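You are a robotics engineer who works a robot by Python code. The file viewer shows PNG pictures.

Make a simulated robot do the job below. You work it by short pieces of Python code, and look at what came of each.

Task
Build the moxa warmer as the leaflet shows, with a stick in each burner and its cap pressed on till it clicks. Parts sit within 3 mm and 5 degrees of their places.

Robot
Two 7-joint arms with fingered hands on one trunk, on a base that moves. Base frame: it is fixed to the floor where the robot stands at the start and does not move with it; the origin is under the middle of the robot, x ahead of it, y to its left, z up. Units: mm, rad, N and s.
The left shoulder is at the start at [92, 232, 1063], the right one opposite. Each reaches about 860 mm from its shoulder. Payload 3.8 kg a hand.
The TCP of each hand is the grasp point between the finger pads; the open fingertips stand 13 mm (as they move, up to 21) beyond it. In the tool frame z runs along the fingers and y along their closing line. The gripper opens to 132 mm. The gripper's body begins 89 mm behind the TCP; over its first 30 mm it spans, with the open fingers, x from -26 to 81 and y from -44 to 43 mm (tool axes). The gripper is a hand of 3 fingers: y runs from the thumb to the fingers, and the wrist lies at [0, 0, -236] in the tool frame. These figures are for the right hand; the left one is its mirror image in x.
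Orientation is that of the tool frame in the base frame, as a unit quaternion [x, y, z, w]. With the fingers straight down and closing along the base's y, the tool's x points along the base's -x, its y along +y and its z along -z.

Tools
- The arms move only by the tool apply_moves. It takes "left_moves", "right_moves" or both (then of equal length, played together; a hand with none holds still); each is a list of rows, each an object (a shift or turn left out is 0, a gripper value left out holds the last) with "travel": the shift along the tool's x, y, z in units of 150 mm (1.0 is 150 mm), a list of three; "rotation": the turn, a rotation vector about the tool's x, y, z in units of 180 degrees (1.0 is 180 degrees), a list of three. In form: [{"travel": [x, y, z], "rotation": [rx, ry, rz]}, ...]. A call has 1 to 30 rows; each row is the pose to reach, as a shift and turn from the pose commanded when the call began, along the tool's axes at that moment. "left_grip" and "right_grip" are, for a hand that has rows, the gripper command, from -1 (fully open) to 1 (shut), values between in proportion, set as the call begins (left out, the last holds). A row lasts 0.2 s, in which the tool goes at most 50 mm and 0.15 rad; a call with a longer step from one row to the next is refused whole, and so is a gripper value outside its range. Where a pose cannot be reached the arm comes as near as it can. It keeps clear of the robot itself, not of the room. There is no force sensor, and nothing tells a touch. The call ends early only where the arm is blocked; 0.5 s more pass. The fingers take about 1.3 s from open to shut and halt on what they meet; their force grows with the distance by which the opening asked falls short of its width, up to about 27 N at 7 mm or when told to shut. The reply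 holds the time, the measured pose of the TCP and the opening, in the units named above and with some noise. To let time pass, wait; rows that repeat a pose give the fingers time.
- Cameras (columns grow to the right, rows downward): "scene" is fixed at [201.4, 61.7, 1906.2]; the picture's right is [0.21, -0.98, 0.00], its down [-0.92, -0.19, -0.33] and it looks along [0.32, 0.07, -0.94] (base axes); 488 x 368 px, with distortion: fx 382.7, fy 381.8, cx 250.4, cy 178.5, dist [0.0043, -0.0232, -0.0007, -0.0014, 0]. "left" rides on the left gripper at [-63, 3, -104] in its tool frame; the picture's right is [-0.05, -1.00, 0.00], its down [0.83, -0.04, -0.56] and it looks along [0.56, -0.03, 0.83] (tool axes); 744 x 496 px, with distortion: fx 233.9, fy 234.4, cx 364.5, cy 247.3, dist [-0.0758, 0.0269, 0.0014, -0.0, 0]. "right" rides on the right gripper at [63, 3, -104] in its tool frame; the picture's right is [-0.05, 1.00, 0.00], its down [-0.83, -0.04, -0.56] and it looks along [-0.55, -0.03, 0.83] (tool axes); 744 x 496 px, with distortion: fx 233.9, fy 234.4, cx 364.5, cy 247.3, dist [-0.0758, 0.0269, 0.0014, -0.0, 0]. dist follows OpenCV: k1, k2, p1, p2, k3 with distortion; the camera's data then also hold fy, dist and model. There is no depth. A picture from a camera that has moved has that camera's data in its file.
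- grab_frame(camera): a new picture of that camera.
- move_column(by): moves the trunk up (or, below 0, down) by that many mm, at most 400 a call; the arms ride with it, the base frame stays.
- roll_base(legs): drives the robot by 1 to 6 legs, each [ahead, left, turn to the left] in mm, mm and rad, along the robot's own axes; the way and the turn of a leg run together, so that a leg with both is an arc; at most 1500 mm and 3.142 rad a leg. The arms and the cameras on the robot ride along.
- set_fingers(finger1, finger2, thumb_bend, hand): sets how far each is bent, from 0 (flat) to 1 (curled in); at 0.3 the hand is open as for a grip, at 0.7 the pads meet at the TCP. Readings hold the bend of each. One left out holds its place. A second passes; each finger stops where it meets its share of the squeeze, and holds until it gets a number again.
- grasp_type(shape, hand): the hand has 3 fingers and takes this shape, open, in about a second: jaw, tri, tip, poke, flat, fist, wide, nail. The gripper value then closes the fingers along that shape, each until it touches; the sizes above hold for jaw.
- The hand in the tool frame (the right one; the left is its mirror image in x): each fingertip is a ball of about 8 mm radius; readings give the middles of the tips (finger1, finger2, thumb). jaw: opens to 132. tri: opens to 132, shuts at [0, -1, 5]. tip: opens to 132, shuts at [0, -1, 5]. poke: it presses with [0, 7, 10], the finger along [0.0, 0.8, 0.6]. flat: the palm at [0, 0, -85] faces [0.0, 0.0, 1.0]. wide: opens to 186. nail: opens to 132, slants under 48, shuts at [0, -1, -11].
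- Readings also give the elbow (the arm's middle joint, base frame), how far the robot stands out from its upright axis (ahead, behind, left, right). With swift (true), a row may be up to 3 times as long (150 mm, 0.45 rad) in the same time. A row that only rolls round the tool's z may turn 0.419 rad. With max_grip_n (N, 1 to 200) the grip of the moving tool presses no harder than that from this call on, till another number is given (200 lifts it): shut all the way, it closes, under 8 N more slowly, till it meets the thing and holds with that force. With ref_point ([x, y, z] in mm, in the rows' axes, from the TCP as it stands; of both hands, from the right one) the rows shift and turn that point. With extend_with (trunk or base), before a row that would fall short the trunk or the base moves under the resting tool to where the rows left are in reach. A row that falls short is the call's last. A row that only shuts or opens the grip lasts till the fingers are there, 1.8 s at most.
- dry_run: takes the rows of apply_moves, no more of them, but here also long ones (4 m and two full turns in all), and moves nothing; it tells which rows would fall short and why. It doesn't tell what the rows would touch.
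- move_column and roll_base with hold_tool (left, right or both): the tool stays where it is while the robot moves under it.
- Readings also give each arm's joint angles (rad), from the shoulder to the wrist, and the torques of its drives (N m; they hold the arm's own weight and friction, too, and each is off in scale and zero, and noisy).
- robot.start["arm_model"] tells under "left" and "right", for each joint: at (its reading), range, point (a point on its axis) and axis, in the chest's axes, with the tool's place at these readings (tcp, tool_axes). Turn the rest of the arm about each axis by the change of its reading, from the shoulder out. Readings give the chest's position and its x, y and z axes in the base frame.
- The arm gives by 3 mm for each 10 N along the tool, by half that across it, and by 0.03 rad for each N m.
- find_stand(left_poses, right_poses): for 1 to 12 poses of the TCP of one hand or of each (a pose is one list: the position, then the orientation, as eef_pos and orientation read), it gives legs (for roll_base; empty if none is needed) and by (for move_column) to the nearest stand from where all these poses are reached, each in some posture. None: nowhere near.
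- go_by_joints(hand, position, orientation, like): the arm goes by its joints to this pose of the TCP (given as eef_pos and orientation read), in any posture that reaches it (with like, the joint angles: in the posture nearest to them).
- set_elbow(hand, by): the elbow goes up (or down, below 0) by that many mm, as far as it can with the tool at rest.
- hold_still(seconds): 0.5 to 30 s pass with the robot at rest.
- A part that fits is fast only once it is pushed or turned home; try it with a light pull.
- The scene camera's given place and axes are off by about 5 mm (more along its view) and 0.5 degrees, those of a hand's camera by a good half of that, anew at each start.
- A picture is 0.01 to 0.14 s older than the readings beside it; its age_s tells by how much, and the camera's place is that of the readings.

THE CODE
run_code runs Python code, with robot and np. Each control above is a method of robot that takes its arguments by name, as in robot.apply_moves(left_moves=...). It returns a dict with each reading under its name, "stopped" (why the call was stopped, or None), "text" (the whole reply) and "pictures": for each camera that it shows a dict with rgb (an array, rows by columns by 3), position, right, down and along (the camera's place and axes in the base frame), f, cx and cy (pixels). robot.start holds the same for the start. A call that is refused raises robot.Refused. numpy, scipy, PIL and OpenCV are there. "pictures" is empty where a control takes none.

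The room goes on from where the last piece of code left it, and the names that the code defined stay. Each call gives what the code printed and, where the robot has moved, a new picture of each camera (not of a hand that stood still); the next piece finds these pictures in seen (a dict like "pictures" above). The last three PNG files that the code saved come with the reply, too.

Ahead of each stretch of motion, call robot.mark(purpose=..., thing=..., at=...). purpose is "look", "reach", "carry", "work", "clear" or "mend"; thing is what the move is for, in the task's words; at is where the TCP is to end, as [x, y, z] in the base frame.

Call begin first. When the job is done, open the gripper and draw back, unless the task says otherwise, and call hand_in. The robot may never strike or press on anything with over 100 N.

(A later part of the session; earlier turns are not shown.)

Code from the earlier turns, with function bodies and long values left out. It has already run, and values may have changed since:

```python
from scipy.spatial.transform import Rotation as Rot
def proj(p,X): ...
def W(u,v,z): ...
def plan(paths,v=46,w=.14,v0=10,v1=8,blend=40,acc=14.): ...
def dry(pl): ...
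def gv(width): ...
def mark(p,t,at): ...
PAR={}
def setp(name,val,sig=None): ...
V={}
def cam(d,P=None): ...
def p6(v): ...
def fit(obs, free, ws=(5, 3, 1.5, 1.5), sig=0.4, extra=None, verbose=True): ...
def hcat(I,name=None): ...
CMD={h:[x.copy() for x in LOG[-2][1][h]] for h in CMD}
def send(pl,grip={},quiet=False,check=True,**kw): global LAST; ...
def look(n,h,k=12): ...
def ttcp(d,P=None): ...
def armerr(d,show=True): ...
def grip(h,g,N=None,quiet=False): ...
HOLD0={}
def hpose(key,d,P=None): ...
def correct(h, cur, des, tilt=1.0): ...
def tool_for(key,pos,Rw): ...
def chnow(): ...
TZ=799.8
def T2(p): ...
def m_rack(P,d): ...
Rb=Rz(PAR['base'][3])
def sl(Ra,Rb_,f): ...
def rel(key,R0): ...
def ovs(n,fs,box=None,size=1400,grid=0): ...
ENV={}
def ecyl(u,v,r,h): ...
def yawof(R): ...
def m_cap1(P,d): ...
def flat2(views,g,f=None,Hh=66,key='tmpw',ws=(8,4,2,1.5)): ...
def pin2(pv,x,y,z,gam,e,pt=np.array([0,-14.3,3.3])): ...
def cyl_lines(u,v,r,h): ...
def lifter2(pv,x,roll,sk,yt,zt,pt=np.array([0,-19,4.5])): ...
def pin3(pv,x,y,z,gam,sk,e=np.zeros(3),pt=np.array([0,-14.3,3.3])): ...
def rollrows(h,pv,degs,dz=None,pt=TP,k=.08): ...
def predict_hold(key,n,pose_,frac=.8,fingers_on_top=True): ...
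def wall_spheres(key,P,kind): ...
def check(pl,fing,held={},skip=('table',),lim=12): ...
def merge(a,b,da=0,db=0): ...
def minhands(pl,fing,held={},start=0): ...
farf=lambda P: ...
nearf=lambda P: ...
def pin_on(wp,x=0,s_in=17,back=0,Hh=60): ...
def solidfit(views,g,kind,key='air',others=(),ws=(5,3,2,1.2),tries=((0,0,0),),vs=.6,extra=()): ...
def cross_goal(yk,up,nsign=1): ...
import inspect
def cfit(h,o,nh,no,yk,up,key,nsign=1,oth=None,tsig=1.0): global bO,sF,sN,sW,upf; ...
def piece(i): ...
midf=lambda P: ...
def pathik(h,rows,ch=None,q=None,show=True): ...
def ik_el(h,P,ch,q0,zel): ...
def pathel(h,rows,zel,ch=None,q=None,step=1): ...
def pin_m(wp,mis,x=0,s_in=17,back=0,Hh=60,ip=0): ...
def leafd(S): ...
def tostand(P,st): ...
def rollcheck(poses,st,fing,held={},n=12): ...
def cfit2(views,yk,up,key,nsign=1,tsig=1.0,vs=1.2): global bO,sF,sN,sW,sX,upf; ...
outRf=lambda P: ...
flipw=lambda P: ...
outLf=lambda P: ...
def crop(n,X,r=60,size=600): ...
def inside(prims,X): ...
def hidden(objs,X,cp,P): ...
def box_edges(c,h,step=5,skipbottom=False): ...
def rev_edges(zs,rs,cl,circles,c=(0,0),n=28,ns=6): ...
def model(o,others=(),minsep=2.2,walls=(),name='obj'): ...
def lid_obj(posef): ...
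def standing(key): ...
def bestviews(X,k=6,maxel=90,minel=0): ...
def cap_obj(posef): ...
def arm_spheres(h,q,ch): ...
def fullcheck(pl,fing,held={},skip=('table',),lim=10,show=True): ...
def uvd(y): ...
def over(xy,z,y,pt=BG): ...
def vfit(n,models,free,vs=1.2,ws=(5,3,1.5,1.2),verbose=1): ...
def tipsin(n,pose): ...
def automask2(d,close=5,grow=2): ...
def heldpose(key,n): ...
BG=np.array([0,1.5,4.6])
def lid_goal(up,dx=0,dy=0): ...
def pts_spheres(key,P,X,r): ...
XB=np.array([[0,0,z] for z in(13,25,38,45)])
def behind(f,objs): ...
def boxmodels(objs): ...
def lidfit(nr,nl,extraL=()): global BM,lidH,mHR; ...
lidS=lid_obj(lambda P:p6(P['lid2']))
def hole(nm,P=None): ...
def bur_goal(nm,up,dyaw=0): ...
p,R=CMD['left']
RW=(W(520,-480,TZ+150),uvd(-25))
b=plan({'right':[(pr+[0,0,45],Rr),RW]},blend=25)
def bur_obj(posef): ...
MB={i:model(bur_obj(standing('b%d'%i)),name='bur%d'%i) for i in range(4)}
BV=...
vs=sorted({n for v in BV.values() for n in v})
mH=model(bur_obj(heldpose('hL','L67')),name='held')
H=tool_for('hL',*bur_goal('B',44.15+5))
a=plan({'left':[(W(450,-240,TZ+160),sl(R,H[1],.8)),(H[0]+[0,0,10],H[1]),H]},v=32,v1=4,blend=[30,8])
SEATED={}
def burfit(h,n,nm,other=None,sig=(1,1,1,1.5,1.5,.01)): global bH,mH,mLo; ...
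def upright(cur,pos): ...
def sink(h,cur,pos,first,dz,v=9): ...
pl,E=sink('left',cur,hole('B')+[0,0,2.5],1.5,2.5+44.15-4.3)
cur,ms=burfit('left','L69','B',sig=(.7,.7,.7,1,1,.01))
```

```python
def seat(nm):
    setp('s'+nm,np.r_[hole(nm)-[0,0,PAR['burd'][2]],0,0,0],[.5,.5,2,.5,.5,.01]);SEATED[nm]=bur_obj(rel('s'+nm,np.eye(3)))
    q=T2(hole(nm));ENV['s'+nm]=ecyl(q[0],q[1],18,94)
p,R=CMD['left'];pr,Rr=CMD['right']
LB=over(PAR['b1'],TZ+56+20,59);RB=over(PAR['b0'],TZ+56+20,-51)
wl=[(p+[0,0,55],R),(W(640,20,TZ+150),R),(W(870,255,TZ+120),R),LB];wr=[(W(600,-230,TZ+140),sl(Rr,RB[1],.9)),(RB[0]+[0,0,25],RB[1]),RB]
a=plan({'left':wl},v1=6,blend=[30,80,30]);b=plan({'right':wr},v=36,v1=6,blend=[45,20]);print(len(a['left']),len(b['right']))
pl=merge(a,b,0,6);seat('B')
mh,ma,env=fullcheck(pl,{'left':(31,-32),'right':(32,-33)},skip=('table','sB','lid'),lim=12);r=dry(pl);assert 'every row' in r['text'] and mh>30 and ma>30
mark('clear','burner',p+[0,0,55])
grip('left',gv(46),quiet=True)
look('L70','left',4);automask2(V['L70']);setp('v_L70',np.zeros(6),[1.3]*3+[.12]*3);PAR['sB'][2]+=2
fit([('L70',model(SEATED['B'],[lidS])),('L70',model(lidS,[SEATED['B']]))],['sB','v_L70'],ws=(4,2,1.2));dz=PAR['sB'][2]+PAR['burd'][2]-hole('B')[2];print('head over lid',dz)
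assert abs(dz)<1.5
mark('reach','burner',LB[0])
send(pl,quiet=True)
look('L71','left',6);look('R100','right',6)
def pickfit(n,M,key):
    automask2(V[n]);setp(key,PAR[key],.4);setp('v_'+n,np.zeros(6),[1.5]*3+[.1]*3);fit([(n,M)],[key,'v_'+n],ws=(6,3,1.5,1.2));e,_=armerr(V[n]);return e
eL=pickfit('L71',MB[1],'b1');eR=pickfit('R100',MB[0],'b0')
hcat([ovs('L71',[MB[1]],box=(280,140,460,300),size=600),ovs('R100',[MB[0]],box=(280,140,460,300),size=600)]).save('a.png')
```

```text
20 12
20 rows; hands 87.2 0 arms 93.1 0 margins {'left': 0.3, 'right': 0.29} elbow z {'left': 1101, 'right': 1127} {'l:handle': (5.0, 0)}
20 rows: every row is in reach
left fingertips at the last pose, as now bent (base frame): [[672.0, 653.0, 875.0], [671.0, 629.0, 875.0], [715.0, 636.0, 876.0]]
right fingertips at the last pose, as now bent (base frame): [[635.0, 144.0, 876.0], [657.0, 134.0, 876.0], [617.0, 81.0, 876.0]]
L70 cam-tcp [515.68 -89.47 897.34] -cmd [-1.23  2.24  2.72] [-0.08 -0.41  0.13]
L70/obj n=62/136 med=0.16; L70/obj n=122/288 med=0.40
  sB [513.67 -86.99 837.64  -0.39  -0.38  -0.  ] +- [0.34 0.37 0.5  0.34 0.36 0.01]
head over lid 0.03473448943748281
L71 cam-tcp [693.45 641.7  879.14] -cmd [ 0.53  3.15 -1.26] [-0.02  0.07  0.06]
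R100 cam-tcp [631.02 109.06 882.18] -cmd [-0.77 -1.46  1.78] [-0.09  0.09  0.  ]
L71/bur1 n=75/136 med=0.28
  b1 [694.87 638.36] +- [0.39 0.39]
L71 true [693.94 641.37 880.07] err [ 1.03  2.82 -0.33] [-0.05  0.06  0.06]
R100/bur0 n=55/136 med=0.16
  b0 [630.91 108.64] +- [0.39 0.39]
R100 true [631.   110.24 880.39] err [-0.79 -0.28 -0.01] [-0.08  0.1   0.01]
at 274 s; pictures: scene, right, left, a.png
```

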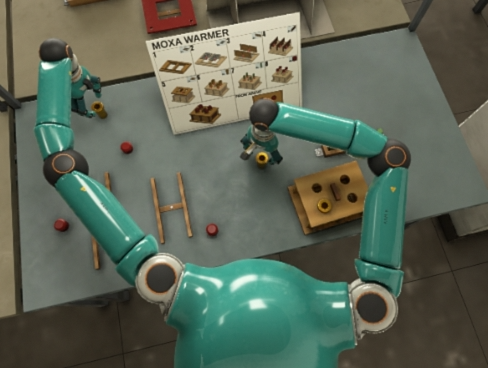

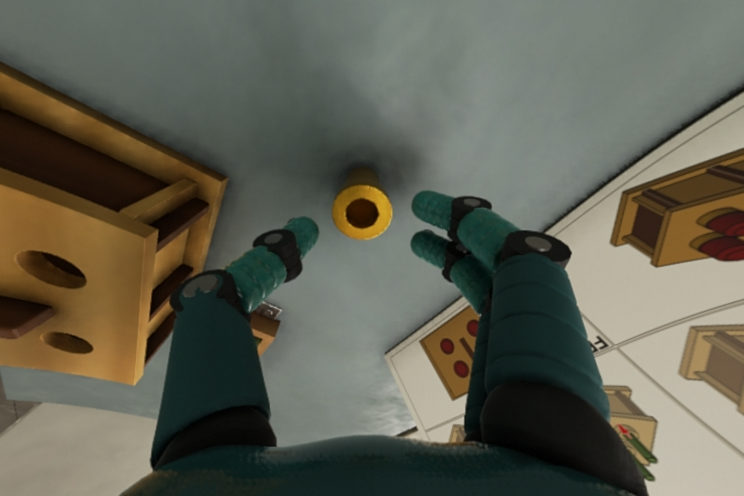

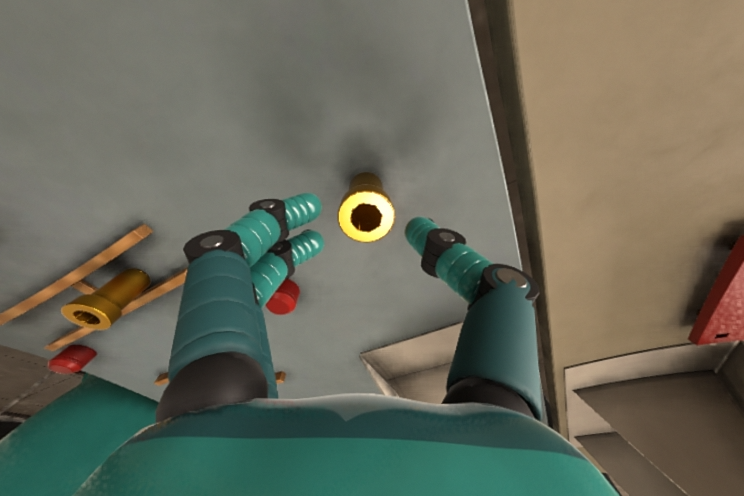

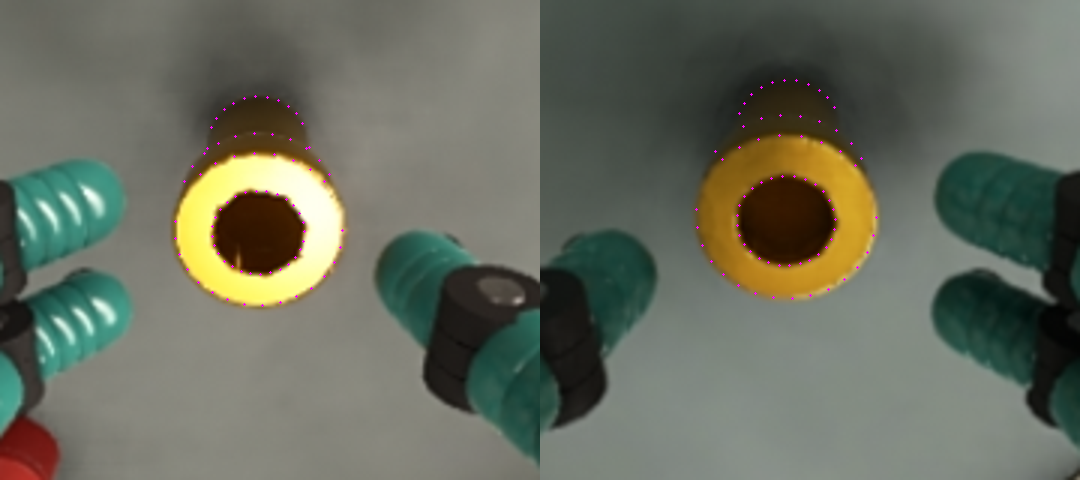

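```python
def grasp_rows(d,zt):
    G={}
    for h,(xy,y,e) in d.items():
        P=over(xy,zt,y,pt=BG);G[h]=[(P[0]-e+[0,0,12],P[1]),(P[0]-e,P[1])]
    return plan(G,v=13,v0=8,v1=3,blend=5)
pl=grasp_rows({'left':(PAR['b1'],59,eL),'right':(PAR['b0'],-51,eR)},TZ+52.2)
mark('reach','burner',pl['right'][-1][0])
send(pl,quiet=True)
grip({'left':1,'right':1},None,N=12)
def holdfit(h,n,key0,objf):
    key='hL' if h=='left' else 'hR';look(n,h,5);automask2(V[n]);setp('v_'+n,np.zeros(6),.01)
    tp,tR=ttcp(V[n]);P=standing(key0)(PAR);H0[h]=P
    HOLD0[key]=tR.T;setp(key,np.r_[BG[0],BG[1],(tp[2]-TZ),0,0,0],[1.5,1.5,1.2,3,3,.01])
    m=model(objf(heldpose(key,n)),name='held');fit([(n,m)],[key],ws=(4,2,1.2,1.2));print(tipsin(n,hpose(key,V[n])).ravel());return m
H0={}
m1=holdfit('left','L72','b1',bur_obj);m2=holdfit('right','R101','b0',bur_obj)
hcat([ovs('L72',[m1],box=(300,160,420,280),size=600),ovs('R101',[m2],box=(300,160,420,280),size=600)]).save('a.png')
ENV.pop('bur0');ENV.pop('bur1')
held={'left':lambda P:pts_spheres('hL',P,XB,np.array([14,14,18,18])),'right':lambda P:pts_spheres('hR',P,XB,np.array([14,14,18,18]))}
H=tool_for('hR',*bur_goal('C',44.15+5));LW=(W(560,-110,TZ+160),uvd(59))
p,R=CMD['left'];pr,Rr=CMD['right']
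b=plan({'right':[(pr+[0,0,85],Rr),(H[0]+W(25,30,28),H[1]),(H[0]+[0,0,12],H[1]),H]},v=36,v1=4,blend=[40,25,8]);a=plan({'left':[(p+[0,0,70],R),LW]},blend=40)
pl=merge(a,b,0,0);mh,ma,env=fullcheck(pl,{'left':(22,-23),'right':(22,-23)},held,lim=14);r=dry(pl)
```

```text
left pos [694.3 635.2 856.9] dp [-1.03 -0.18 -0.03] drot [0.09 0.08 0.16] w 27.9 tips [[-12.0, 22.2, 5.1], [12.4, 20.2, 4.9], [0.5, -23.2, 4.0]] q [ 2.12  1.44 -1.65  0.8  -1.27  1.58 -0.38] tau [13.5, 2.93, 4.78, -1.54, 0.02, 0.03, 0.04]
right pos [631.1 107.1 856.6] dp [ 0.05 -0.47 -0.01] drot [-0.2   0.16 -0.02] w 27.5 tips [[12.5, 23.3, 4.6], [-12.1, 23.1, 5.7], [0.1, -20.5, 4.2]] q [ 2.27  0.65 -1.35  1.6   1.77 -1.59  0.42] tau [14.61, 3.92, 5.95, -1.18, 0.06, 0.04, 0.07]
L72 cam-tcp [695.23 637.94 856.29] -cmd [-0.1   2.57 -0.64] [0.11 0.02 0.14]
L72/held n=63/136 med=0.29
  hL [-1.74  1.02 56.87  0.3  -0.64 -0.  ] +- [0.29 0.34 0.57 0.31 0.39 0.01]
[-19.43  12.55  51.95 -19.93 -11.93  52.24  24.46  -4.52  52.61]
R101 cam-tcp [629.45 108.21 856.23] -cmd [-1.59  0.64 -0.38] [-0.08  0.14  0.04]
R101/held n=53/136 med=0.15
  hR [-0.38  1.43 55.46 -1.9   1.37 -0.  ] +- [0.84 0.56 0.54 0.46 0.78 0.01]
[ -3.11  23.67  51.58  18.94  12.76  50.61 -11.12 -21.12  50.38]
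15 rows; hands 179.7 14 arms 186.5 14 margins {'left': 0.33, 'right': 0.37} elbow z {'left': 1090, 'right': 1105} {'rheld:lid': (4.0, 10)}
15 rows: every row is in reach
left fingertips at the last pose, as now bent (base frame): [[533.0, 151.0, 955.0], [533.0, 127.0, 955.0], [577.0, 135.0, 956.0]]
right fingertips at the last pose, as now bent (base frame): [[601.0, -110.0, 938.0], [623.0, -121.0, 937.0], [593.0, -155.0, 938.0]]
at 277 s; pictures: scene, right, left, a.png
```

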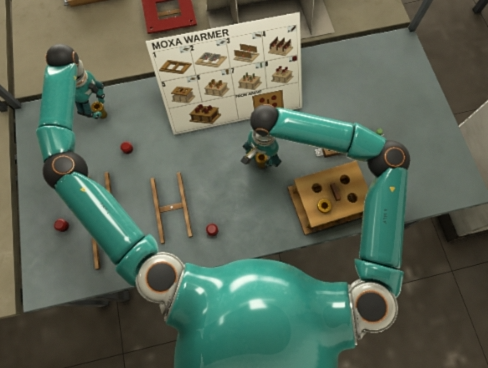

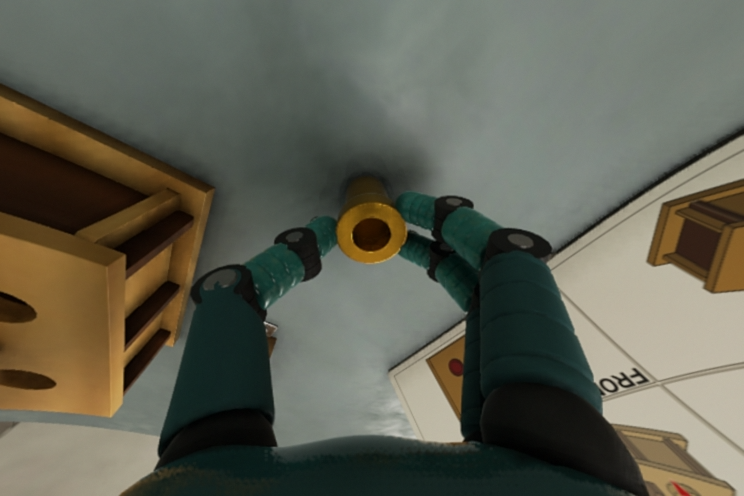

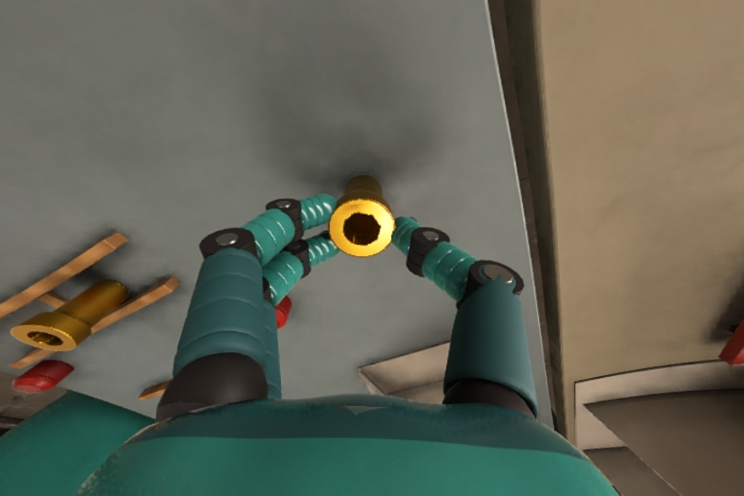

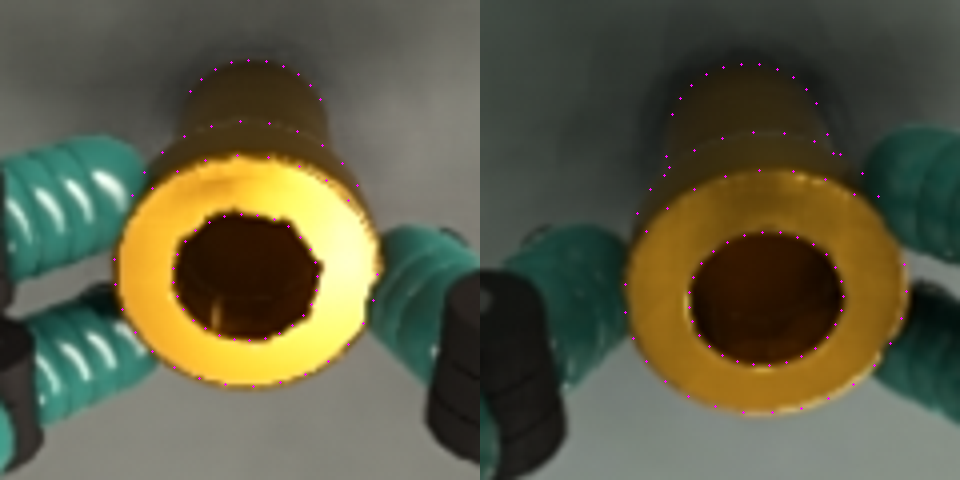

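```python
assert 'every row' in r['text'] and mh>30 and ma>30
mark('carry','burner',H[0])
send(pl,quiet=True)
cur,ms=burfit('right','R102','C',other=('left','L73'),sig=(1,1,1,1.5,1.5,.01))
hcat([ovs('R102',ms,box=(250,100,500,330),size=800),ovs('L73',ms,box=(60,180,300,400),size=800)]).save('a.png')
```

```text
R102 cam-tcp [ 601.93 -136.64  944.12] -cmd [ 0.14 -0.37  2.01] [-0.08  0.02  0.05]
L73 cam-tcp [553.65 138.87 960.15] -cmd [-0.37  1.9   0.35] [-0.04  0.08  0.17]
R102/held n=66/136 med=0.18; R102/lid n=94/288 med=0.44; R102/seat n=23/136 med=0.19; L73/held n=36/136 med=0.29; L73/lid n=182/288 med=0.16; L73/seat n=66/136 med=0.25
  hR [-0.91  1.18 55.22 -1.85  0.81  0.  ] +- [0.27 0.27 0.32 0.28 0.3  0.01]
foot-hole [-0.24 -0.6   5.72] axis at lid top [-0.2  -0.63  0.  ] tilt [-0.39  0.32] head over lid 49.87211291073879
R102 true [ 601.57 -136.31  942.61] err [-0.22 -0.04  0.5 ] [-0.14  0.07  0.04]
tips [  8.54  22.28  57.02  22.44   1.61  56.43 -21.44 -13.89  56.49]
at 280 s; pictures: scene, right, left, a.png
```

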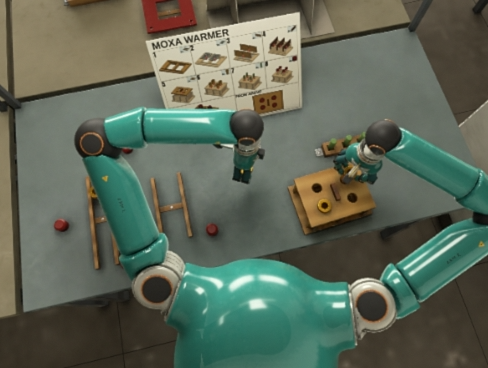

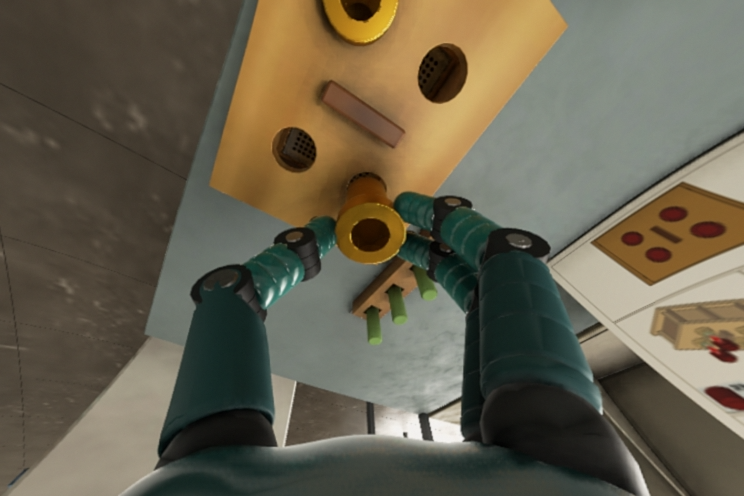

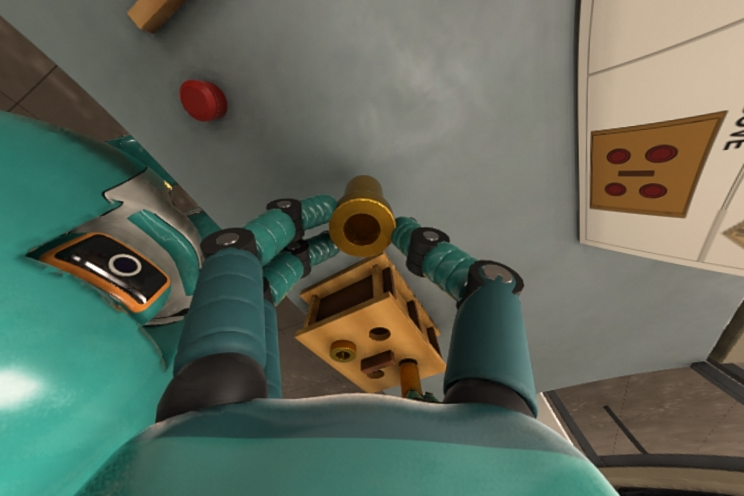

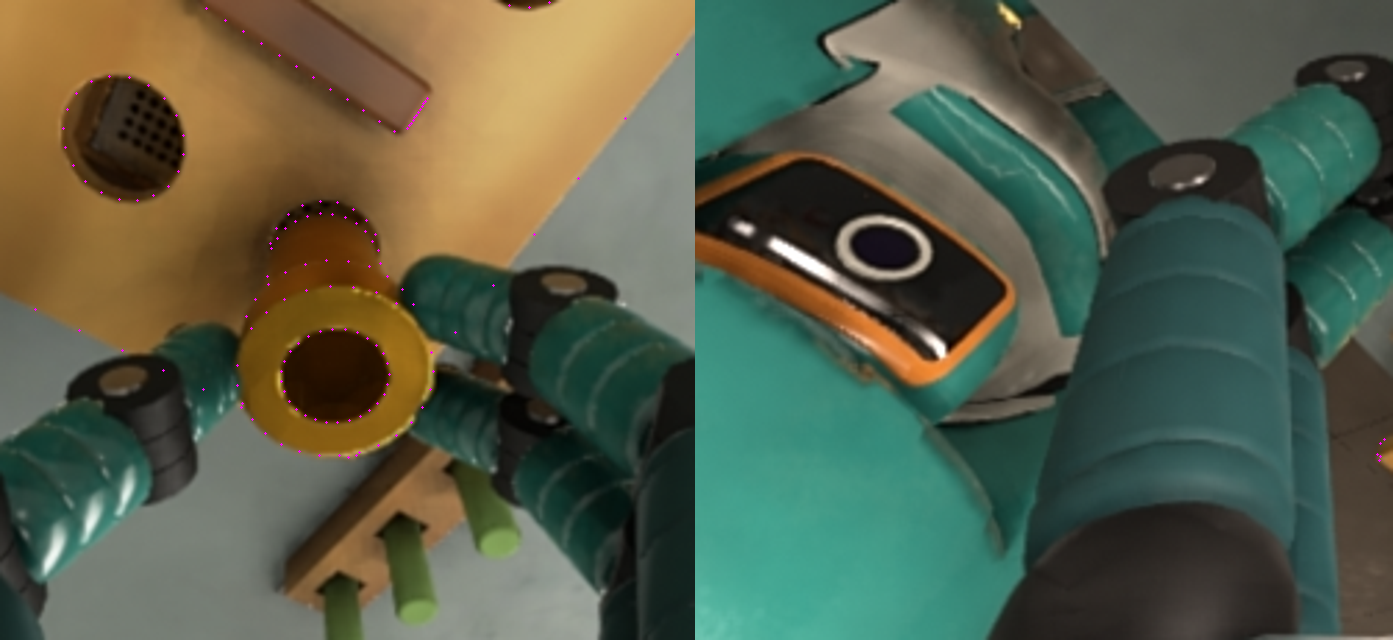

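```python
pl,E=sink('right',cur,hole('C')+[0,0,2.5],1.5,2.5+44.15-3.8)
mark('carry','burner',E[0])
send(pl,quiet=True)
cur,ms=burfit('right','R103','C',sig=(.7,.7,.7,1,1,.01))
assert cur[0][2]+44.15-hole('C')[2]<7
def release_check(h,n,nm,w=46):
    mark('clear','burner',CMD[h][0]+[0,0,50])
    grip(h,gv(w),quiet=True);seat(nm)
    look(n,h,4);automask2(V[n]);setp('v_'+n,np.zeros(6),[1.3]*3+[.12]*3);PAR['s'+nm][2]+=1.5
    fit([(n,model(SEATED[nm],[lidS])),(n,model(lidS,list(SEATED.values())))],['s'+nm,'v_'+n],ws=(4,2,1.2));dz=PAR['s'+nm][2]+PAR['burd'][2]-hole(nm)[2];print('head over lid',dz);return dz
dz=release_check('right','R104','C')
# stick model
setp('sd',[7.85,72.],[.4,4]);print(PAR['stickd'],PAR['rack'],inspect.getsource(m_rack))
def stick_obj(posef):   # origin at the middle of the top face
    def prims(P):return [('rev',(0,0),[-P['sd'][1],0],[P['sd'][0]]*2)]
    def edges(P,cl):r,L=P['sd'];return rev_edges([-L,0],[r,r],cl,[(r,0),(r,-L)],n=20,ns=14)
    return dict(pose=posef,prims=prims,edges=edges,nomask=True)
for n in('L68','L69','R102'):print(n,V[n]['rgb'][tuple(proj(cam(V[n]),np.array([np.r_[PAR['st2'],871.8]]))[0][::-1].round().astype(int))])
```

```text
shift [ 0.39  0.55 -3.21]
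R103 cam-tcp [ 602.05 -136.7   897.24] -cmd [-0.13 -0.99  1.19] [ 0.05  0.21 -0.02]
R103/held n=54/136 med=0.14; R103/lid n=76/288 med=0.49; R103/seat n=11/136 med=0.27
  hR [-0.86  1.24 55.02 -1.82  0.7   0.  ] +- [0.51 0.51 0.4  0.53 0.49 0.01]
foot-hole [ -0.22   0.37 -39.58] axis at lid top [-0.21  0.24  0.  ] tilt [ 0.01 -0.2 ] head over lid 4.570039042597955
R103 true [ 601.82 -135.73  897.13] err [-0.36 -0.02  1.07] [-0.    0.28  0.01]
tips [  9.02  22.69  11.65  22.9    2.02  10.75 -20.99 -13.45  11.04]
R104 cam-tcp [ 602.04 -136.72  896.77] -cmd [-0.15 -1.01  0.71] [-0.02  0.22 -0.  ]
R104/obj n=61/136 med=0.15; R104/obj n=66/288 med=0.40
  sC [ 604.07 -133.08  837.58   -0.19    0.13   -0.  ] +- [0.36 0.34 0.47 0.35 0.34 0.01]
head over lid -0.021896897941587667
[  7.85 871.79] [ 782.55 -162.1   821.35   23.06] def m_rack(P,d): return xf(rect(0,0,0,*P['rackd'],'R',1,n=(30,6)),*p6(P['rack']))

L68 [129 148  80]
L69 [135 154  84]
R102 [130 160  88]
at 283 s; pictures: scene, right
```

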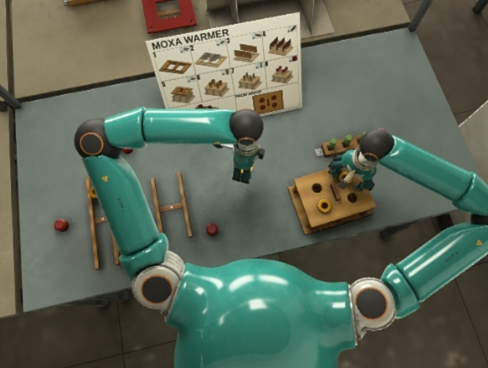

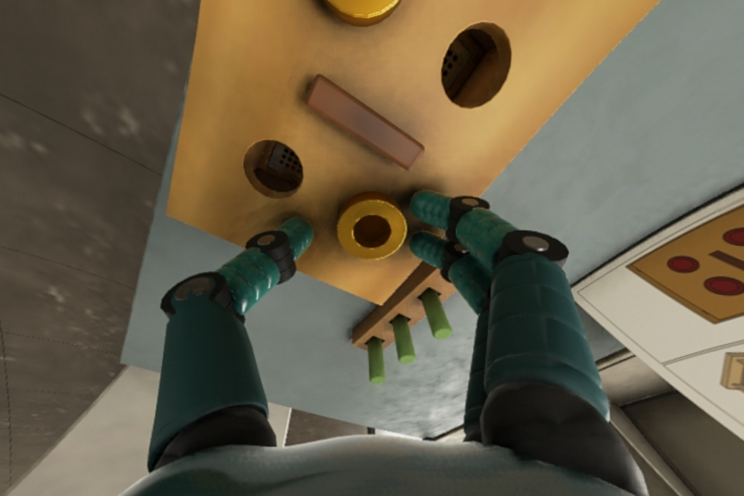

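```python
_model0=model
def model(o,others=(),**k):
    f=_model0(o,others,**k)
    if not o.get('nomask'):return f
    def g(P,d):
        cs=f(P,d)
        if P is PAR and 'mask' in d:
            c0=cam(d)
            for c in cs:
                u=proj(c0,c['X']);c['vis']=c['vis']&(d['mask'][u[:,1].clip(0,495).astype(int),u[:,0].clip(0,743).astype(int)]==0)
        return cs
    g.__name__=f.__name__;return g
rackO=dict(pose=lambda P:p6(P['rack']),prims=lambda P:[('box',np.array([0,0,-14.]),(P['rackd'][0]/2,P['rackd'][1]/2,14+.5))])
for i in range(4):setp('k%d'%i,np.r_[PAR['st%d'%i],871.8,0,0,0],[1.5,1.5,1.5,2,2,.01])
SO={i:stick_obj(rel('k%d'%i,np.eye(3))) for i in range(4)}
MS={i:model(SO[i],[rackO,lidS]+[SO[j] for j in range(4) if j!=i],name='st%d'%i) for i in range(4)}
vs=['L68','L69','R102','R104','L65','R94']
for n in vs:automask2(V[n]);setp('v_'+n,PAR['v_'+n],[.4]*3+[.06]*3)
setp('sd',[7.85,72.],[.4,.01])
fit([(n,MS[i]) for n in vs for i in range(4)],['sd','k0','k1','k2','k3']+['v_'+n for n in vs],ws=(4,2,1.2))
hcat([ovs('L69',list(MS.values()),box=(560,120,744,360),size=800),ovs('R104',list(MS.values()),box=(340,260,480,400),size=800)]).save('a.png')
```

```text
L68/st0 n=32/68 med=0.42; L68/st1 n=31/68 med=0.45; L68/st2 n=31/68 med=0.20; L68/st3 n=34/68 med=0.20; L69/st0 n=28/68 med=0.37; L69/st1 n=29/68 med=0.67; L69/st2 n=33/68 med=0.40; L69/st3 n=32/68 med=0.30; R102/st0 n=2/68 med=1.15; R102/st1 n=29/68 med=0.54; R102/st2 n=34/68 med=0.25; R102/st3 n=34/68 med=0.27; R104/st0 n=8/68 med=0.48; R104/st1 n=31/68 med=0.49; R104/st2 n=31/68 med=0.35; R104/st3 n=34/68 med=0.29; L65/st0 n=31/68 med=0.46; L65/st1 n=14/68 med=0.21; L65/st2 n=6/68 med=0.59; L65/st3 n=4/68 med=0.83; R94/st0 n=32/68 med=0.27; R94/st1 n=32/68 med=0.24; R94/st2 n=8/68 med=0.33; R94/st3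 n=0/68 med=0.00
  sd [ 8.44 72.  ] +- [0.05 0.01]
  k0 [720.72 -88.64 870.93  -0.38   0.64   0.  ] +- [0.34 0.28 0.31 0.38 0.37 0.01]
  k1 [ 741.11 -132.04  871.28   -0.8     0.67   -0.  ] +- [0.33 0.27 0.32 0.39 0.33 0.01]
  k2 [ 761.45 -176.22  871.52    0.69    1.73   -0.  ] +- [0.37 0.28 0.33 0.48 0.61 0.01]
  k3 [ 781.29 -219.75  871.79    0.63    0.64   -0.  ] +- [0.74 0.51 0.49 0.52 0.66 0.01]
at 283 s; pictures: a.png
```

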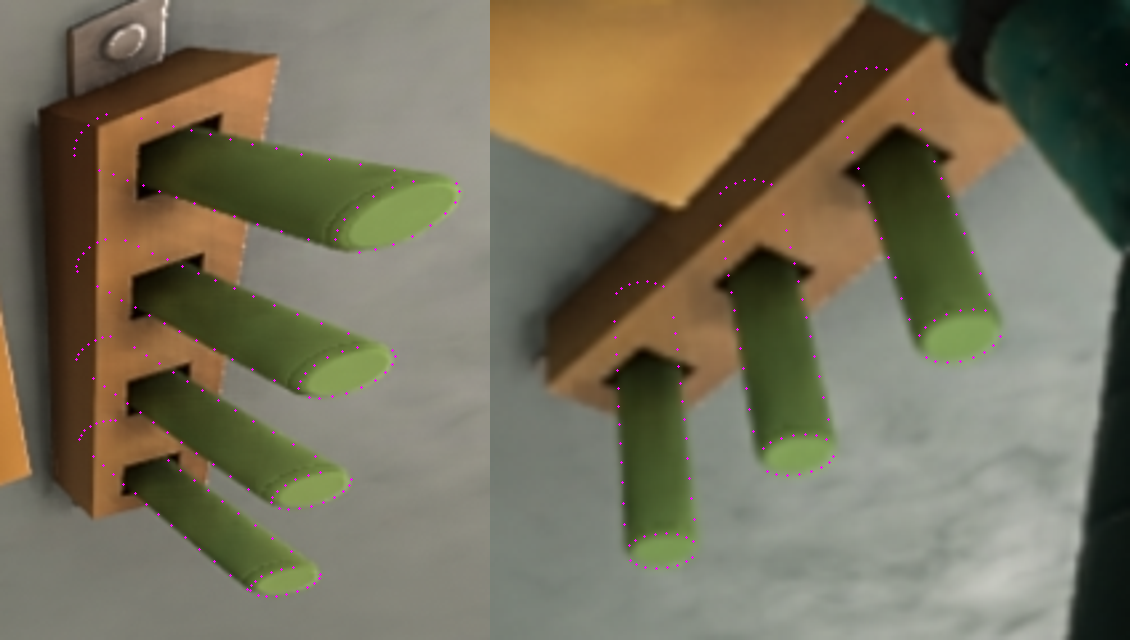

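```python
setp('rack',np.r_[751,-154.2,TZ+28,25],1);PAR['rackd']=np.array([43.,182])
setp('sd',[9,72.,7.9,1.2],[.6,.01,.5,.6])
def stick_obj(posef):   # origin at the middle of the top face
    def prims(P):r,L,rt,c=P['sd'];return [('rev',(0,0),[-L,-L+c,-c,0],[rt,r,r,rt])]
    def edges(P,cl):r,L,rt,c=P['sd'];return rev_edges([-L+c,-c],[r,r],cl,[(rt,0),(r,-L+c)],n=20,ns=14)
    return dict(pose=posef,prims=prims,edges=edges,nomask=True)
for i in range(4):setp('k%d'%i,np.r_[PAR['k%d'%i][:3],0,0,0],[1.5,1.5,1.5,1,1,.01])
SO={i:stick_obj(rel('k%d'%i,np.eye(3))) for i in range(4)}
MS={i:model(SO[i],[rackO,lidS]+[SO[j] for j in range(4) if j!=i],name='st%d'%i) for i in range(4)}
fit([(n,MS[i]) for n in vs for i in range(4)],['sd','k0','k1','k2','k3']+['v_'+n for n in vs],ws=(3,2,1.2))
hcat([ovs('L69',list(MS.values()),box=(560,120,744,360),size=800),ovs('R104',list(MS.values()),box=(340,260,480,400),size=800)]).save('a.png')
```

```text
L68/st0 n=31/68 med=0.19; L68/st1 n=33/68 med=0.17; L68/st2 n=33/68 med=0.20; L68/st3 n=33/68 med=0.21; L69/st0 n=35/68 med=0.30; L69/st1 n=35/68 med=0.28; L69/st2 n=35/68 med=0.23; L69/st3 n=34/68 med=0.14; R102/st0 n=2/68 med=1.15; R102/st1 n=27/68 med=0.17; R102/st2 n=31/68 med=0.17; R102/st3 n=31/68 med=0.13; R104/st0 n=5/68 med=0.35; R104/st1 n=30/68 med=0.19; R104/st2 n=31/68 med=0.11; R104/st3 n=34/68 med=0.20; L65/st0 n=34/68 med=0.20; L65/st1 n=14/68 med=0.12; L65/st2 n=4/68 med=0.05; L65/st3 n=1/68 med=0.70; R94/st0 n=30/68 med=0.30; R94/st1 n=31/68 med=0.36; R94/st2 n=9/68 med=0.46; R94/st3 n=0/68 med=0.00
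  sd [ 8.75 72.    7.66  1.2 ] +- [0.05 0.01 0.06 0.6 ]
  k0 [720.75 -88.67 871.24   0.39   0.44  -0.  ] +- [0.32 0.24 0.3  0.36 0.46 0.01]
  k1 [ 741.17 -132.29  871.42    0.23    0.39   -0.  ] +- [0.33 0.25 0.31 0.35 0.41 0.01]
  k2 [ 761.5  -175.9   871.63   -0.23    0.06   -0.  ] +- [0.36 0.27 0.32 0.45 0.6  0.01]
  k3 [ 781.78 -219.48  871.7    -0.4     0.33    0.  ] +- [0.73 0.52 0.5  0.52 0.63 0.01]
at 283 s; pictures: a.png
```

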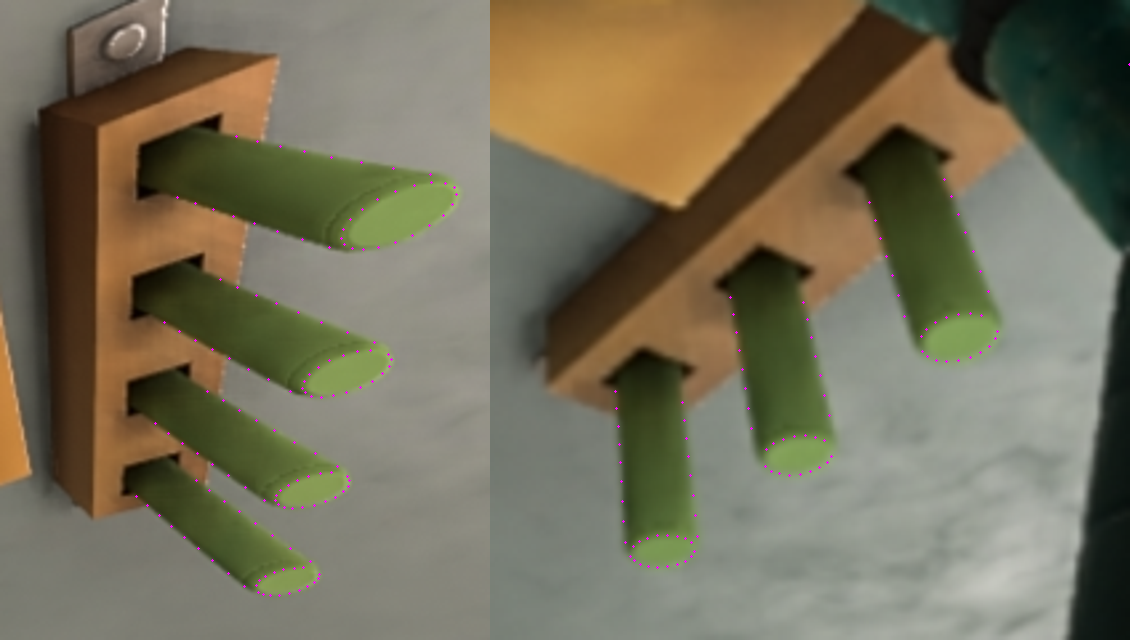

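```python
setp('hL',PAR['hL'],[1.5,1.5,1.5,2,2,.01]);m1=model(bur_obj(heldpose('hL','L73')),name='held');fit([('L73',m1)],['hL'],ws=(3,1.5,1.2))
H=tool_for('hL',*bur_goal('D',44.15+6));p,R=CMD['left'];pr,Rr=CMD['right']
SG=np.array([0,2.0,4.6]);YS=-40
RS=over(PAR['k3'],871.6+20,YS,pt=SG)
b=plan({'right':[(pr+[0,0,45],Rr),(RS[0]+W(-15,20,45),RS[1]),RS]},v=36,v1=5,blend=[25,30]);a=plan({'left':[(H[0]+W(18,40,34),H[1]),(H[0]+[0,0,16],H[1]),H]},v=36,v1=4,blend=[30,10])
pl=merge(a,b,2,0);held={'left':lambda P:pts_spheres('hL',P,XB,np.array([14,14,18,18]))}
mh,ma,env=fullcheck(pl,{'left':(22,-23),'right':(28,-29)},held,lim=14);r=dry(pl);assert 'every row' in r['text'] and mh>30 and ma>30 and env.get('lheld:handle',(20,))[0]>6 and env.get('lheld:sB',(20,))[0]>6
mark('carry','burner',H[0])
send(pl,quiet=True)
cur,ms=burfit('left','L74','D',sig=(.4,.4,.5,.5,.5,.01))
ovs('L74',ms,box=(250,40,600,330),size=900).save('a.png')
```

```text
L73/held n=62/136 med=0.13
  hL [-2.05  0.62 55.24 -0.19 -0.64 -0.  ] +- [0.29 0.32 0.51 0.28 0.36 0.01]
13 rows; hands 83.9 11 arms 65.7 12 margins {'left': 0.33, 'right': 0.36} elbow z {'left': 1147, 'right': 1115} {'r:sC': (9.5, 0), 'lheld:lid': (5.0, 12)}
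13 rows: every row is in reach
left fingertips at the last pose, as now bent (base frame): [[535.0, -149.0, 938.0], [535.0, -173.0, 938.0], [578.0, -165.0, 939.0]]
right fingertips at the last pose, as now bent (base frame): [[778.0, -189.0, 891.0], [801.0, -195.0, 891.0], [772.0, -256.0, 892.0]]
L74 cam-tcp [ 556.82 -161.68  942.86] -cmd [ 0.84  1.37 -0.12] [-0.04 -0.03  0.09]
L74/held n=62/136 med=0.14; L74/lid n=69/288 med=0.53; L74/seat n=59/136 med=0.33; L74/seat n=60/136 med=0.22
  hL [-2.12  0.55 55.19 -0.18 -0.53 -0.  ] +- [0.23 0.25 0.35 0.24 0.27 0.01]
foot-hole [0.17 1.08 6.23] axis at lid top [0.16 1.08 0.  ] tilt [ 0.08 -0.03] head over lid 50.38640431059082
L74 true [ 555.51 -162.06  943.17] err [-0.47  0.99  0.19] [-0.03 -0.02 -0.09]
tips [-11.52  21.1   56.61 -23.88  -0.03  56.7   18.49 -14.68  57.15]
at 286 s; pictures: scene, right, left, a.png
```

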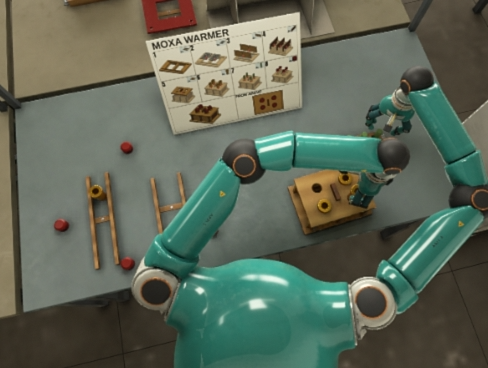

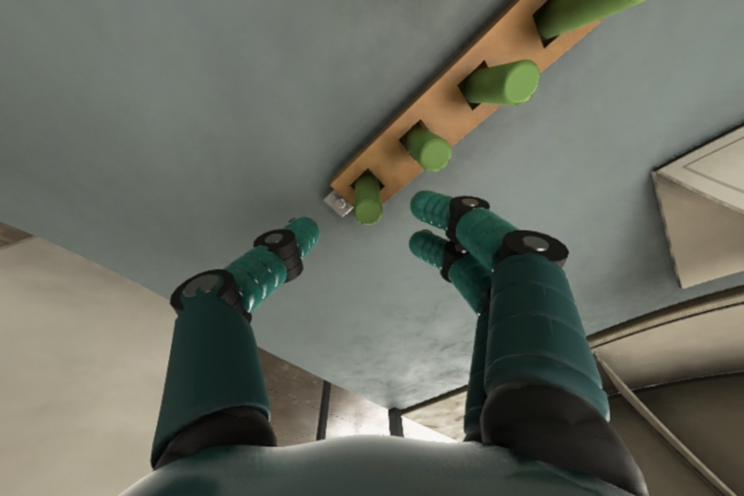

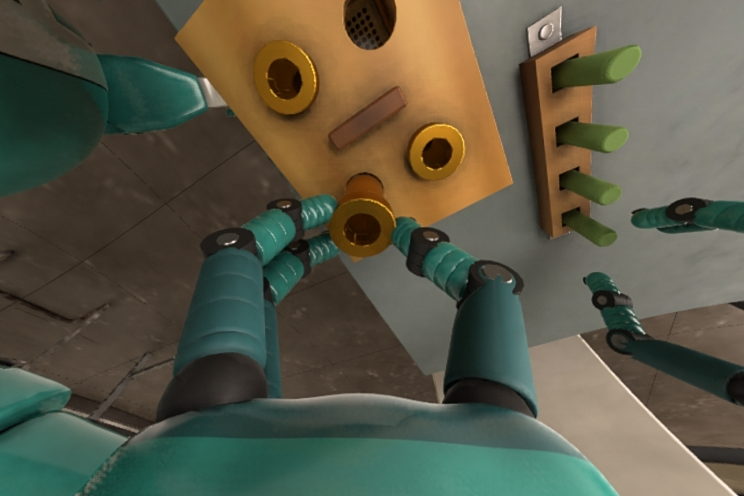

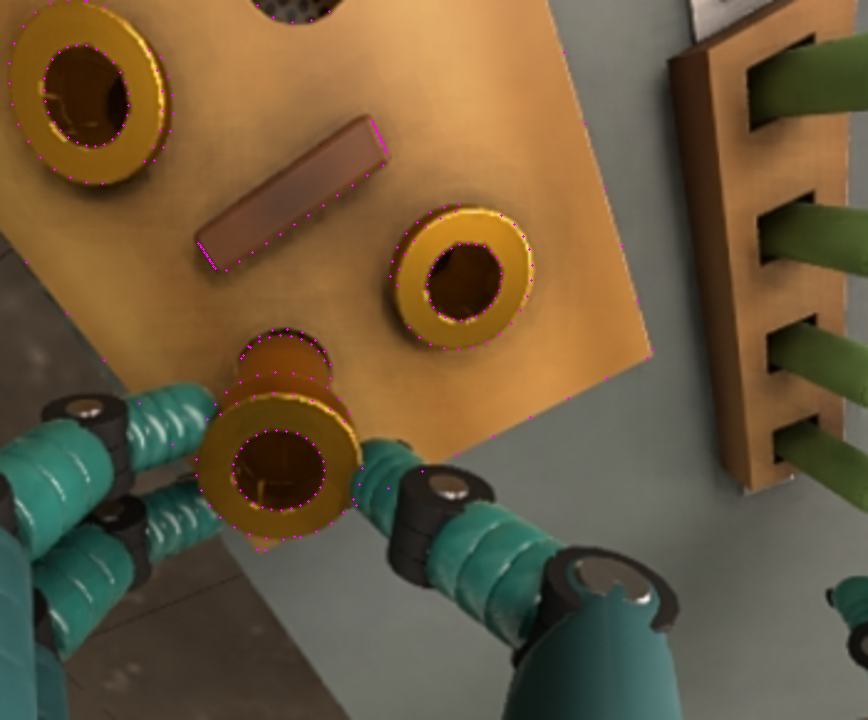

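```python
pl,E=sink('left',cur,hole('D')+[0,0,2.5],1.5,2.5+44.15-4.2)
mark('carry','burner',E[0])
send(pl,quiet=True)
cur,ms=burfit('left','L75','D',sig=(.7,.7,.7,1,1,.01))
assert cur[0][2]+44.15-hole('D')[2]<7.5
dz=release_check('left','L76','D');assert abs(dz)<1.5
p,R=CMD['left'];LB=over(PAR['b3'],TZ+56+20,39)
pl=plan({'left':[(p+[0,0,55],R),(W(560,60,TZ+150),sl(R,LB[1],.7)),(LB[0]+W(-8,-25,40),LB[1]),LB]},v1=6,blend=[30,80,30])
mh,ma,env=fullcheck(pl,{'left':(31,-32),'right':(31,-32)},skip=('table','sD','lid'),lim=10);r=dry(pl);assert 'every row' in r['text'] and mh>30 and ma>30
mark('reach','burner',LB[0])
send(pl,quiet=True)
look('L77','left',6);eL=pickfit('L77',MB[3],'b3')
look('R105','right',6);automask2(V['R105']);setp('v_R105',np.zeros(6),[1.5]*3+[.1]*3)
for i in range(4):setp('k%d'%i,PAR['k%d'%i],[.4,.4,.3,.5,.5,.01])
fit([('R105',MS[i]) for i in range(4)],['k0','k1','k2','k3','v_R105'],ws=(4,2,1.2));eR,_=armerr(V['R105'])
hcat([ovs('L77',[MB[3]],box=(280,140,460,300),size=600),ovs('R105',list(MS.values()),box=(330,40,560,240),size=700)]).save('a.png')
```

```text
shift [ 0.29 -1.04 -3.73]
L75 cam-tcp [ 556.56 -161.75  896.58] -cmd [ 0.29  2.34 -0.21] [0.01 0.03 0.09]
L75/held n=48/136 med=0.15; L75/lid n=57/288 med=1.05; L75/seat n=56/136 med=0.38; L75/seat n=65/136 med=0.31
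  hL [-2.    0.56 55.37 -0.38 -0.24 -0.  ] +- [0.53 0.54 0.47 0.52 0.56 0.01]
foot-hole [  0.18   0.73 -40.12] axis at lid top [0.44 0.74 0.  ] tilt [0.37 0.02] head over lid 4.027901653698677
L75 true [ 555.65 -162.27  896.98] err [-0.62  1.83  0.19] [-0.03  0.   -0.11]
tips [-11.49  20.86  10.41 -23.85  -0.27  10.49  18.37 -15.33  11.78]
L76 cam-tcp [ 556.56 -162.06  896.69] -cmd [ 0.29  2.03 -0.11] [0.01 0.02 0.06]
L76/obj n=51/136 med=0.17; L76/obj n=55/288 med=0.19
  sD [ 554.63 -160.32  837.46   -0.39   -0.22    0.  ] +- [0.35 0.4  0.56 0.34 0.36 0.01]
head over lid -0.14672029740609105
20 rows; hands 82.3 1 arms 70.5 0 margins {'left': 0.16, 'right': 9.0} elbow z {'left': 1108, 'right': 2000} {}
20 rows: every row is in reach
left fingertips at the last pose, as now bent (base frame): [[409.0, 578.0, 875.0], [398.0, 556.0, 875.0], [461.0, 539.0, 876.0]]
L77 cam-tcp [432.   553.38 879.2 ] -cmd [ 0.35  0.19 -1.2 ] [ 0.01 -0.02  0.23]
L77/bur3 n=65/136 med=0.13
  b3 [433.48 552.35] +- [0.39 0.39]
L77 true [431.59 552.78 878.76] err [-0.06 -0.4  -1.64] [ 0.02 -0.03  0.23]
R105 cam-tcp [ 781.49 -221.89  896.91] -cmd [ 0.23 -0.47  0.71] [-0.04  0.13 -0.05]
R105/st0 n=7/68 med=0.30; R105/st1 n=37/68 med=0.23; R105/st2 n=32/68 med=0.48; R105/st3 n=34/68 med=0.42
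  k0 [721.08 -88.69 871.24   0.38   0.26  -0.  ] +- [0.28 0.4  0.3  0.5  0.4  0.01]
  k1 [ 741.32 -132.14  871.55    0.24    0.26   -0.  ] +- [0.24 0.31 0.29 0.47 0.3  0.01]
  k2 [ 761.17 -176.11  871.57   -0.44    0.01    0.  ] +- [0.25 0.27 0.29 0.45 0.45 0.01]
  k3 [ 781.63 -219.4   871.69   -0.33    0.35   -0.  ] +- [0.3  0.31 0.29 0.39 0.48 0.01]
R105 true [ 781.46 -221.92  895.77] err [ 0.2  -0.5  -0.43] [-0.05  0.14 -0.01]
at 294 s; pictures: scene, left, a.png
```

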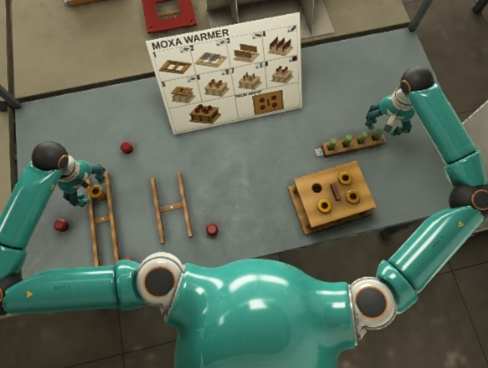

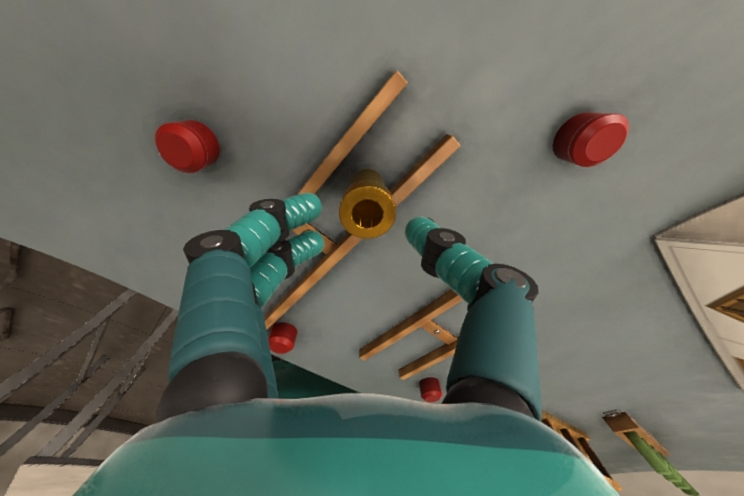

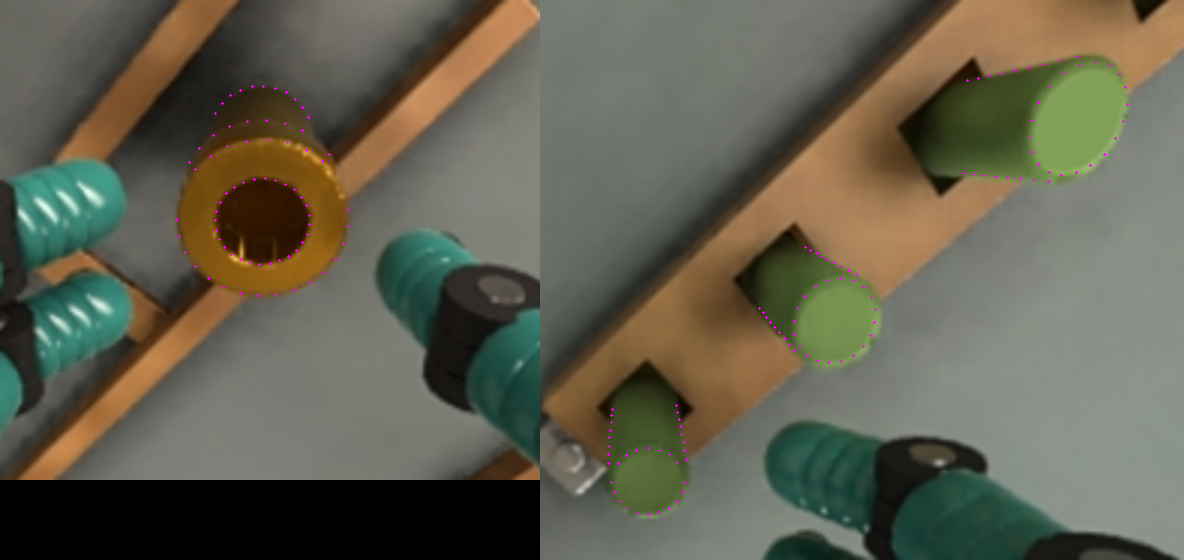

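```python
GL=over(PAR['b3'],TZ+52.2,39,pt=np.array([0,1.2,4.6]));GL=(GL[0]-eL*[1,1,.7],GL[1]);GR=over(PAR['k3'],871.6-6.8,-60,pt=SG);GR=(GR[0]-eR,GR[1])
pl=plan({'left':[(GL[0]+[0,0,12],GL[1]),GL],'right':[(GR[0]+[0,0,14],GR[1]),GR]},v=13,v0=8,v1=3,blend=5)
mark('reach','burner',GL[0])
send(pl,grip={'right':gv(26)},quiet=True,max_grip_n=10)
look('R106','right',4);automask2(V['R106']);setp('v_R106',np.zeros(6),[1.5]*3+[.1]*3)
fit([('R106',MS[i]) for i in range(4)],['v_R106'],ws=(4,2,1.2));armerr(V['R106']);tp,tR=ttcp(V['R106']);off=(PAR['k3'][:3]-tp)@tR;print('stick top in tool',off);assert np.linalg.norm(off[:2]-SG[:2])<2
grip({'left':1,'right':1},None,N=10)
m1=holdfit('left','L78','b3',bur_obj)
def stickhold(n,i):
    look(n,'right',5);automask2(V[n]);setp('v_'+n,np.zeros(6),.01);tp,tR=ttcp(V[n]);HOLD0['hR']=tR.T;setp('hR',np.r_[SG[:2],off[2],0,0,0],[1.5,1.5,.7,2,2,.01])
    m=model(stick_obj(heldpose('hR',n)),[rackO],name='held');fit([(n,m)],['hR'],ws=(3,2,1.2,1.2));print(tipsin(n,hpose('hR',V[n])).ravel());return m
m2=stickhold('R107',3)
hcat([ovs('L78',[m1],box=(300,160,420,280),size=600),ovs('R107',[m2],box=(310,160,430,280),size=600)]).save('a.png')
```

```text
R106 cam-tcp [ 779.61 -218.91  870.45] -cmd [-0.67  1.62  0.62] [-0.    0.21 -0.04]
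R106/st0 n=0/68 med=0.00; R106/st1 n=18/68 med=0.40; R106/st2 n=30/68 med=0.42; R106/st3 n=35/68 med=0.38
R106 true [ 780.07 -220.67  870.4 ] err [-0.21 -0.13  0.57] [-0.02  0.21 -0.07]
stick top in tool [-0.55  1.94 -1.29]
left pos [435.  553.5 858.4] dp [0.38 1.27 0.65] drot [0.04 0.16 0.27] w 26.5 tips [[-11.7, 22.3, 4.9], [11.9, 22.6, 6.0], [0.0, -20.6, 4.0]] q [ 2.29  2.35 -1.67  2.11 -1.36  1.61 -0.3 ] tau [1.58, -1.9, 6.38, -1.36, 0.02, -0.1, 0.01]
right pos [ 780.1 -219.9  870.5] dp [-0.18  0.63  0.67] drot [-0.18  0.18  0.09] w 8.0 tips [[12.2, 12.3, 5.4], [-11.9, 11.7, 5.3], [-0.4, -12.4, 3.8]] q [ 2.07  1.27 -1.29  1.4   1.72 -1.68 -0.27] tau [13.24, 3.88, 5.7, -0.81, 0.08, 0.02, 0.08]
L78 cam-tcp [435.77 552.78 857.52] -cmd [ 1.15  0.56 -0.22] [0.02 0.09 0.29]
L78/held n=63/136 med=0.19
  hL [ 0.86  1.06 56.33 -0.83 -1.33 -0.  ] +- [0.32 0.35 0.49 0.35 0.35 0.01]
[-12.41  19.76  52.05 -22.95  -1.35  50.9   21.17  -9.4   51.69]
R107 cam-tcp [ 779.64 -219.15  870.44] -cmd [-0.64  1.39  0.61] [ 0.02  0.21 -0.  ]
R107/held n=18/68 med=0.24
  hR [-0.69  3.1  -1.42 -1.    1.48  0.  ] +- [0.47 0.22 0.65 1.19 1.37 0.01]
[ -5.13  15.05  -6.67  14.26   0.73  -6.39  -9.01 -12.44  -5.64]
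at 297 s; pictures: scene, right, left, a.png
```

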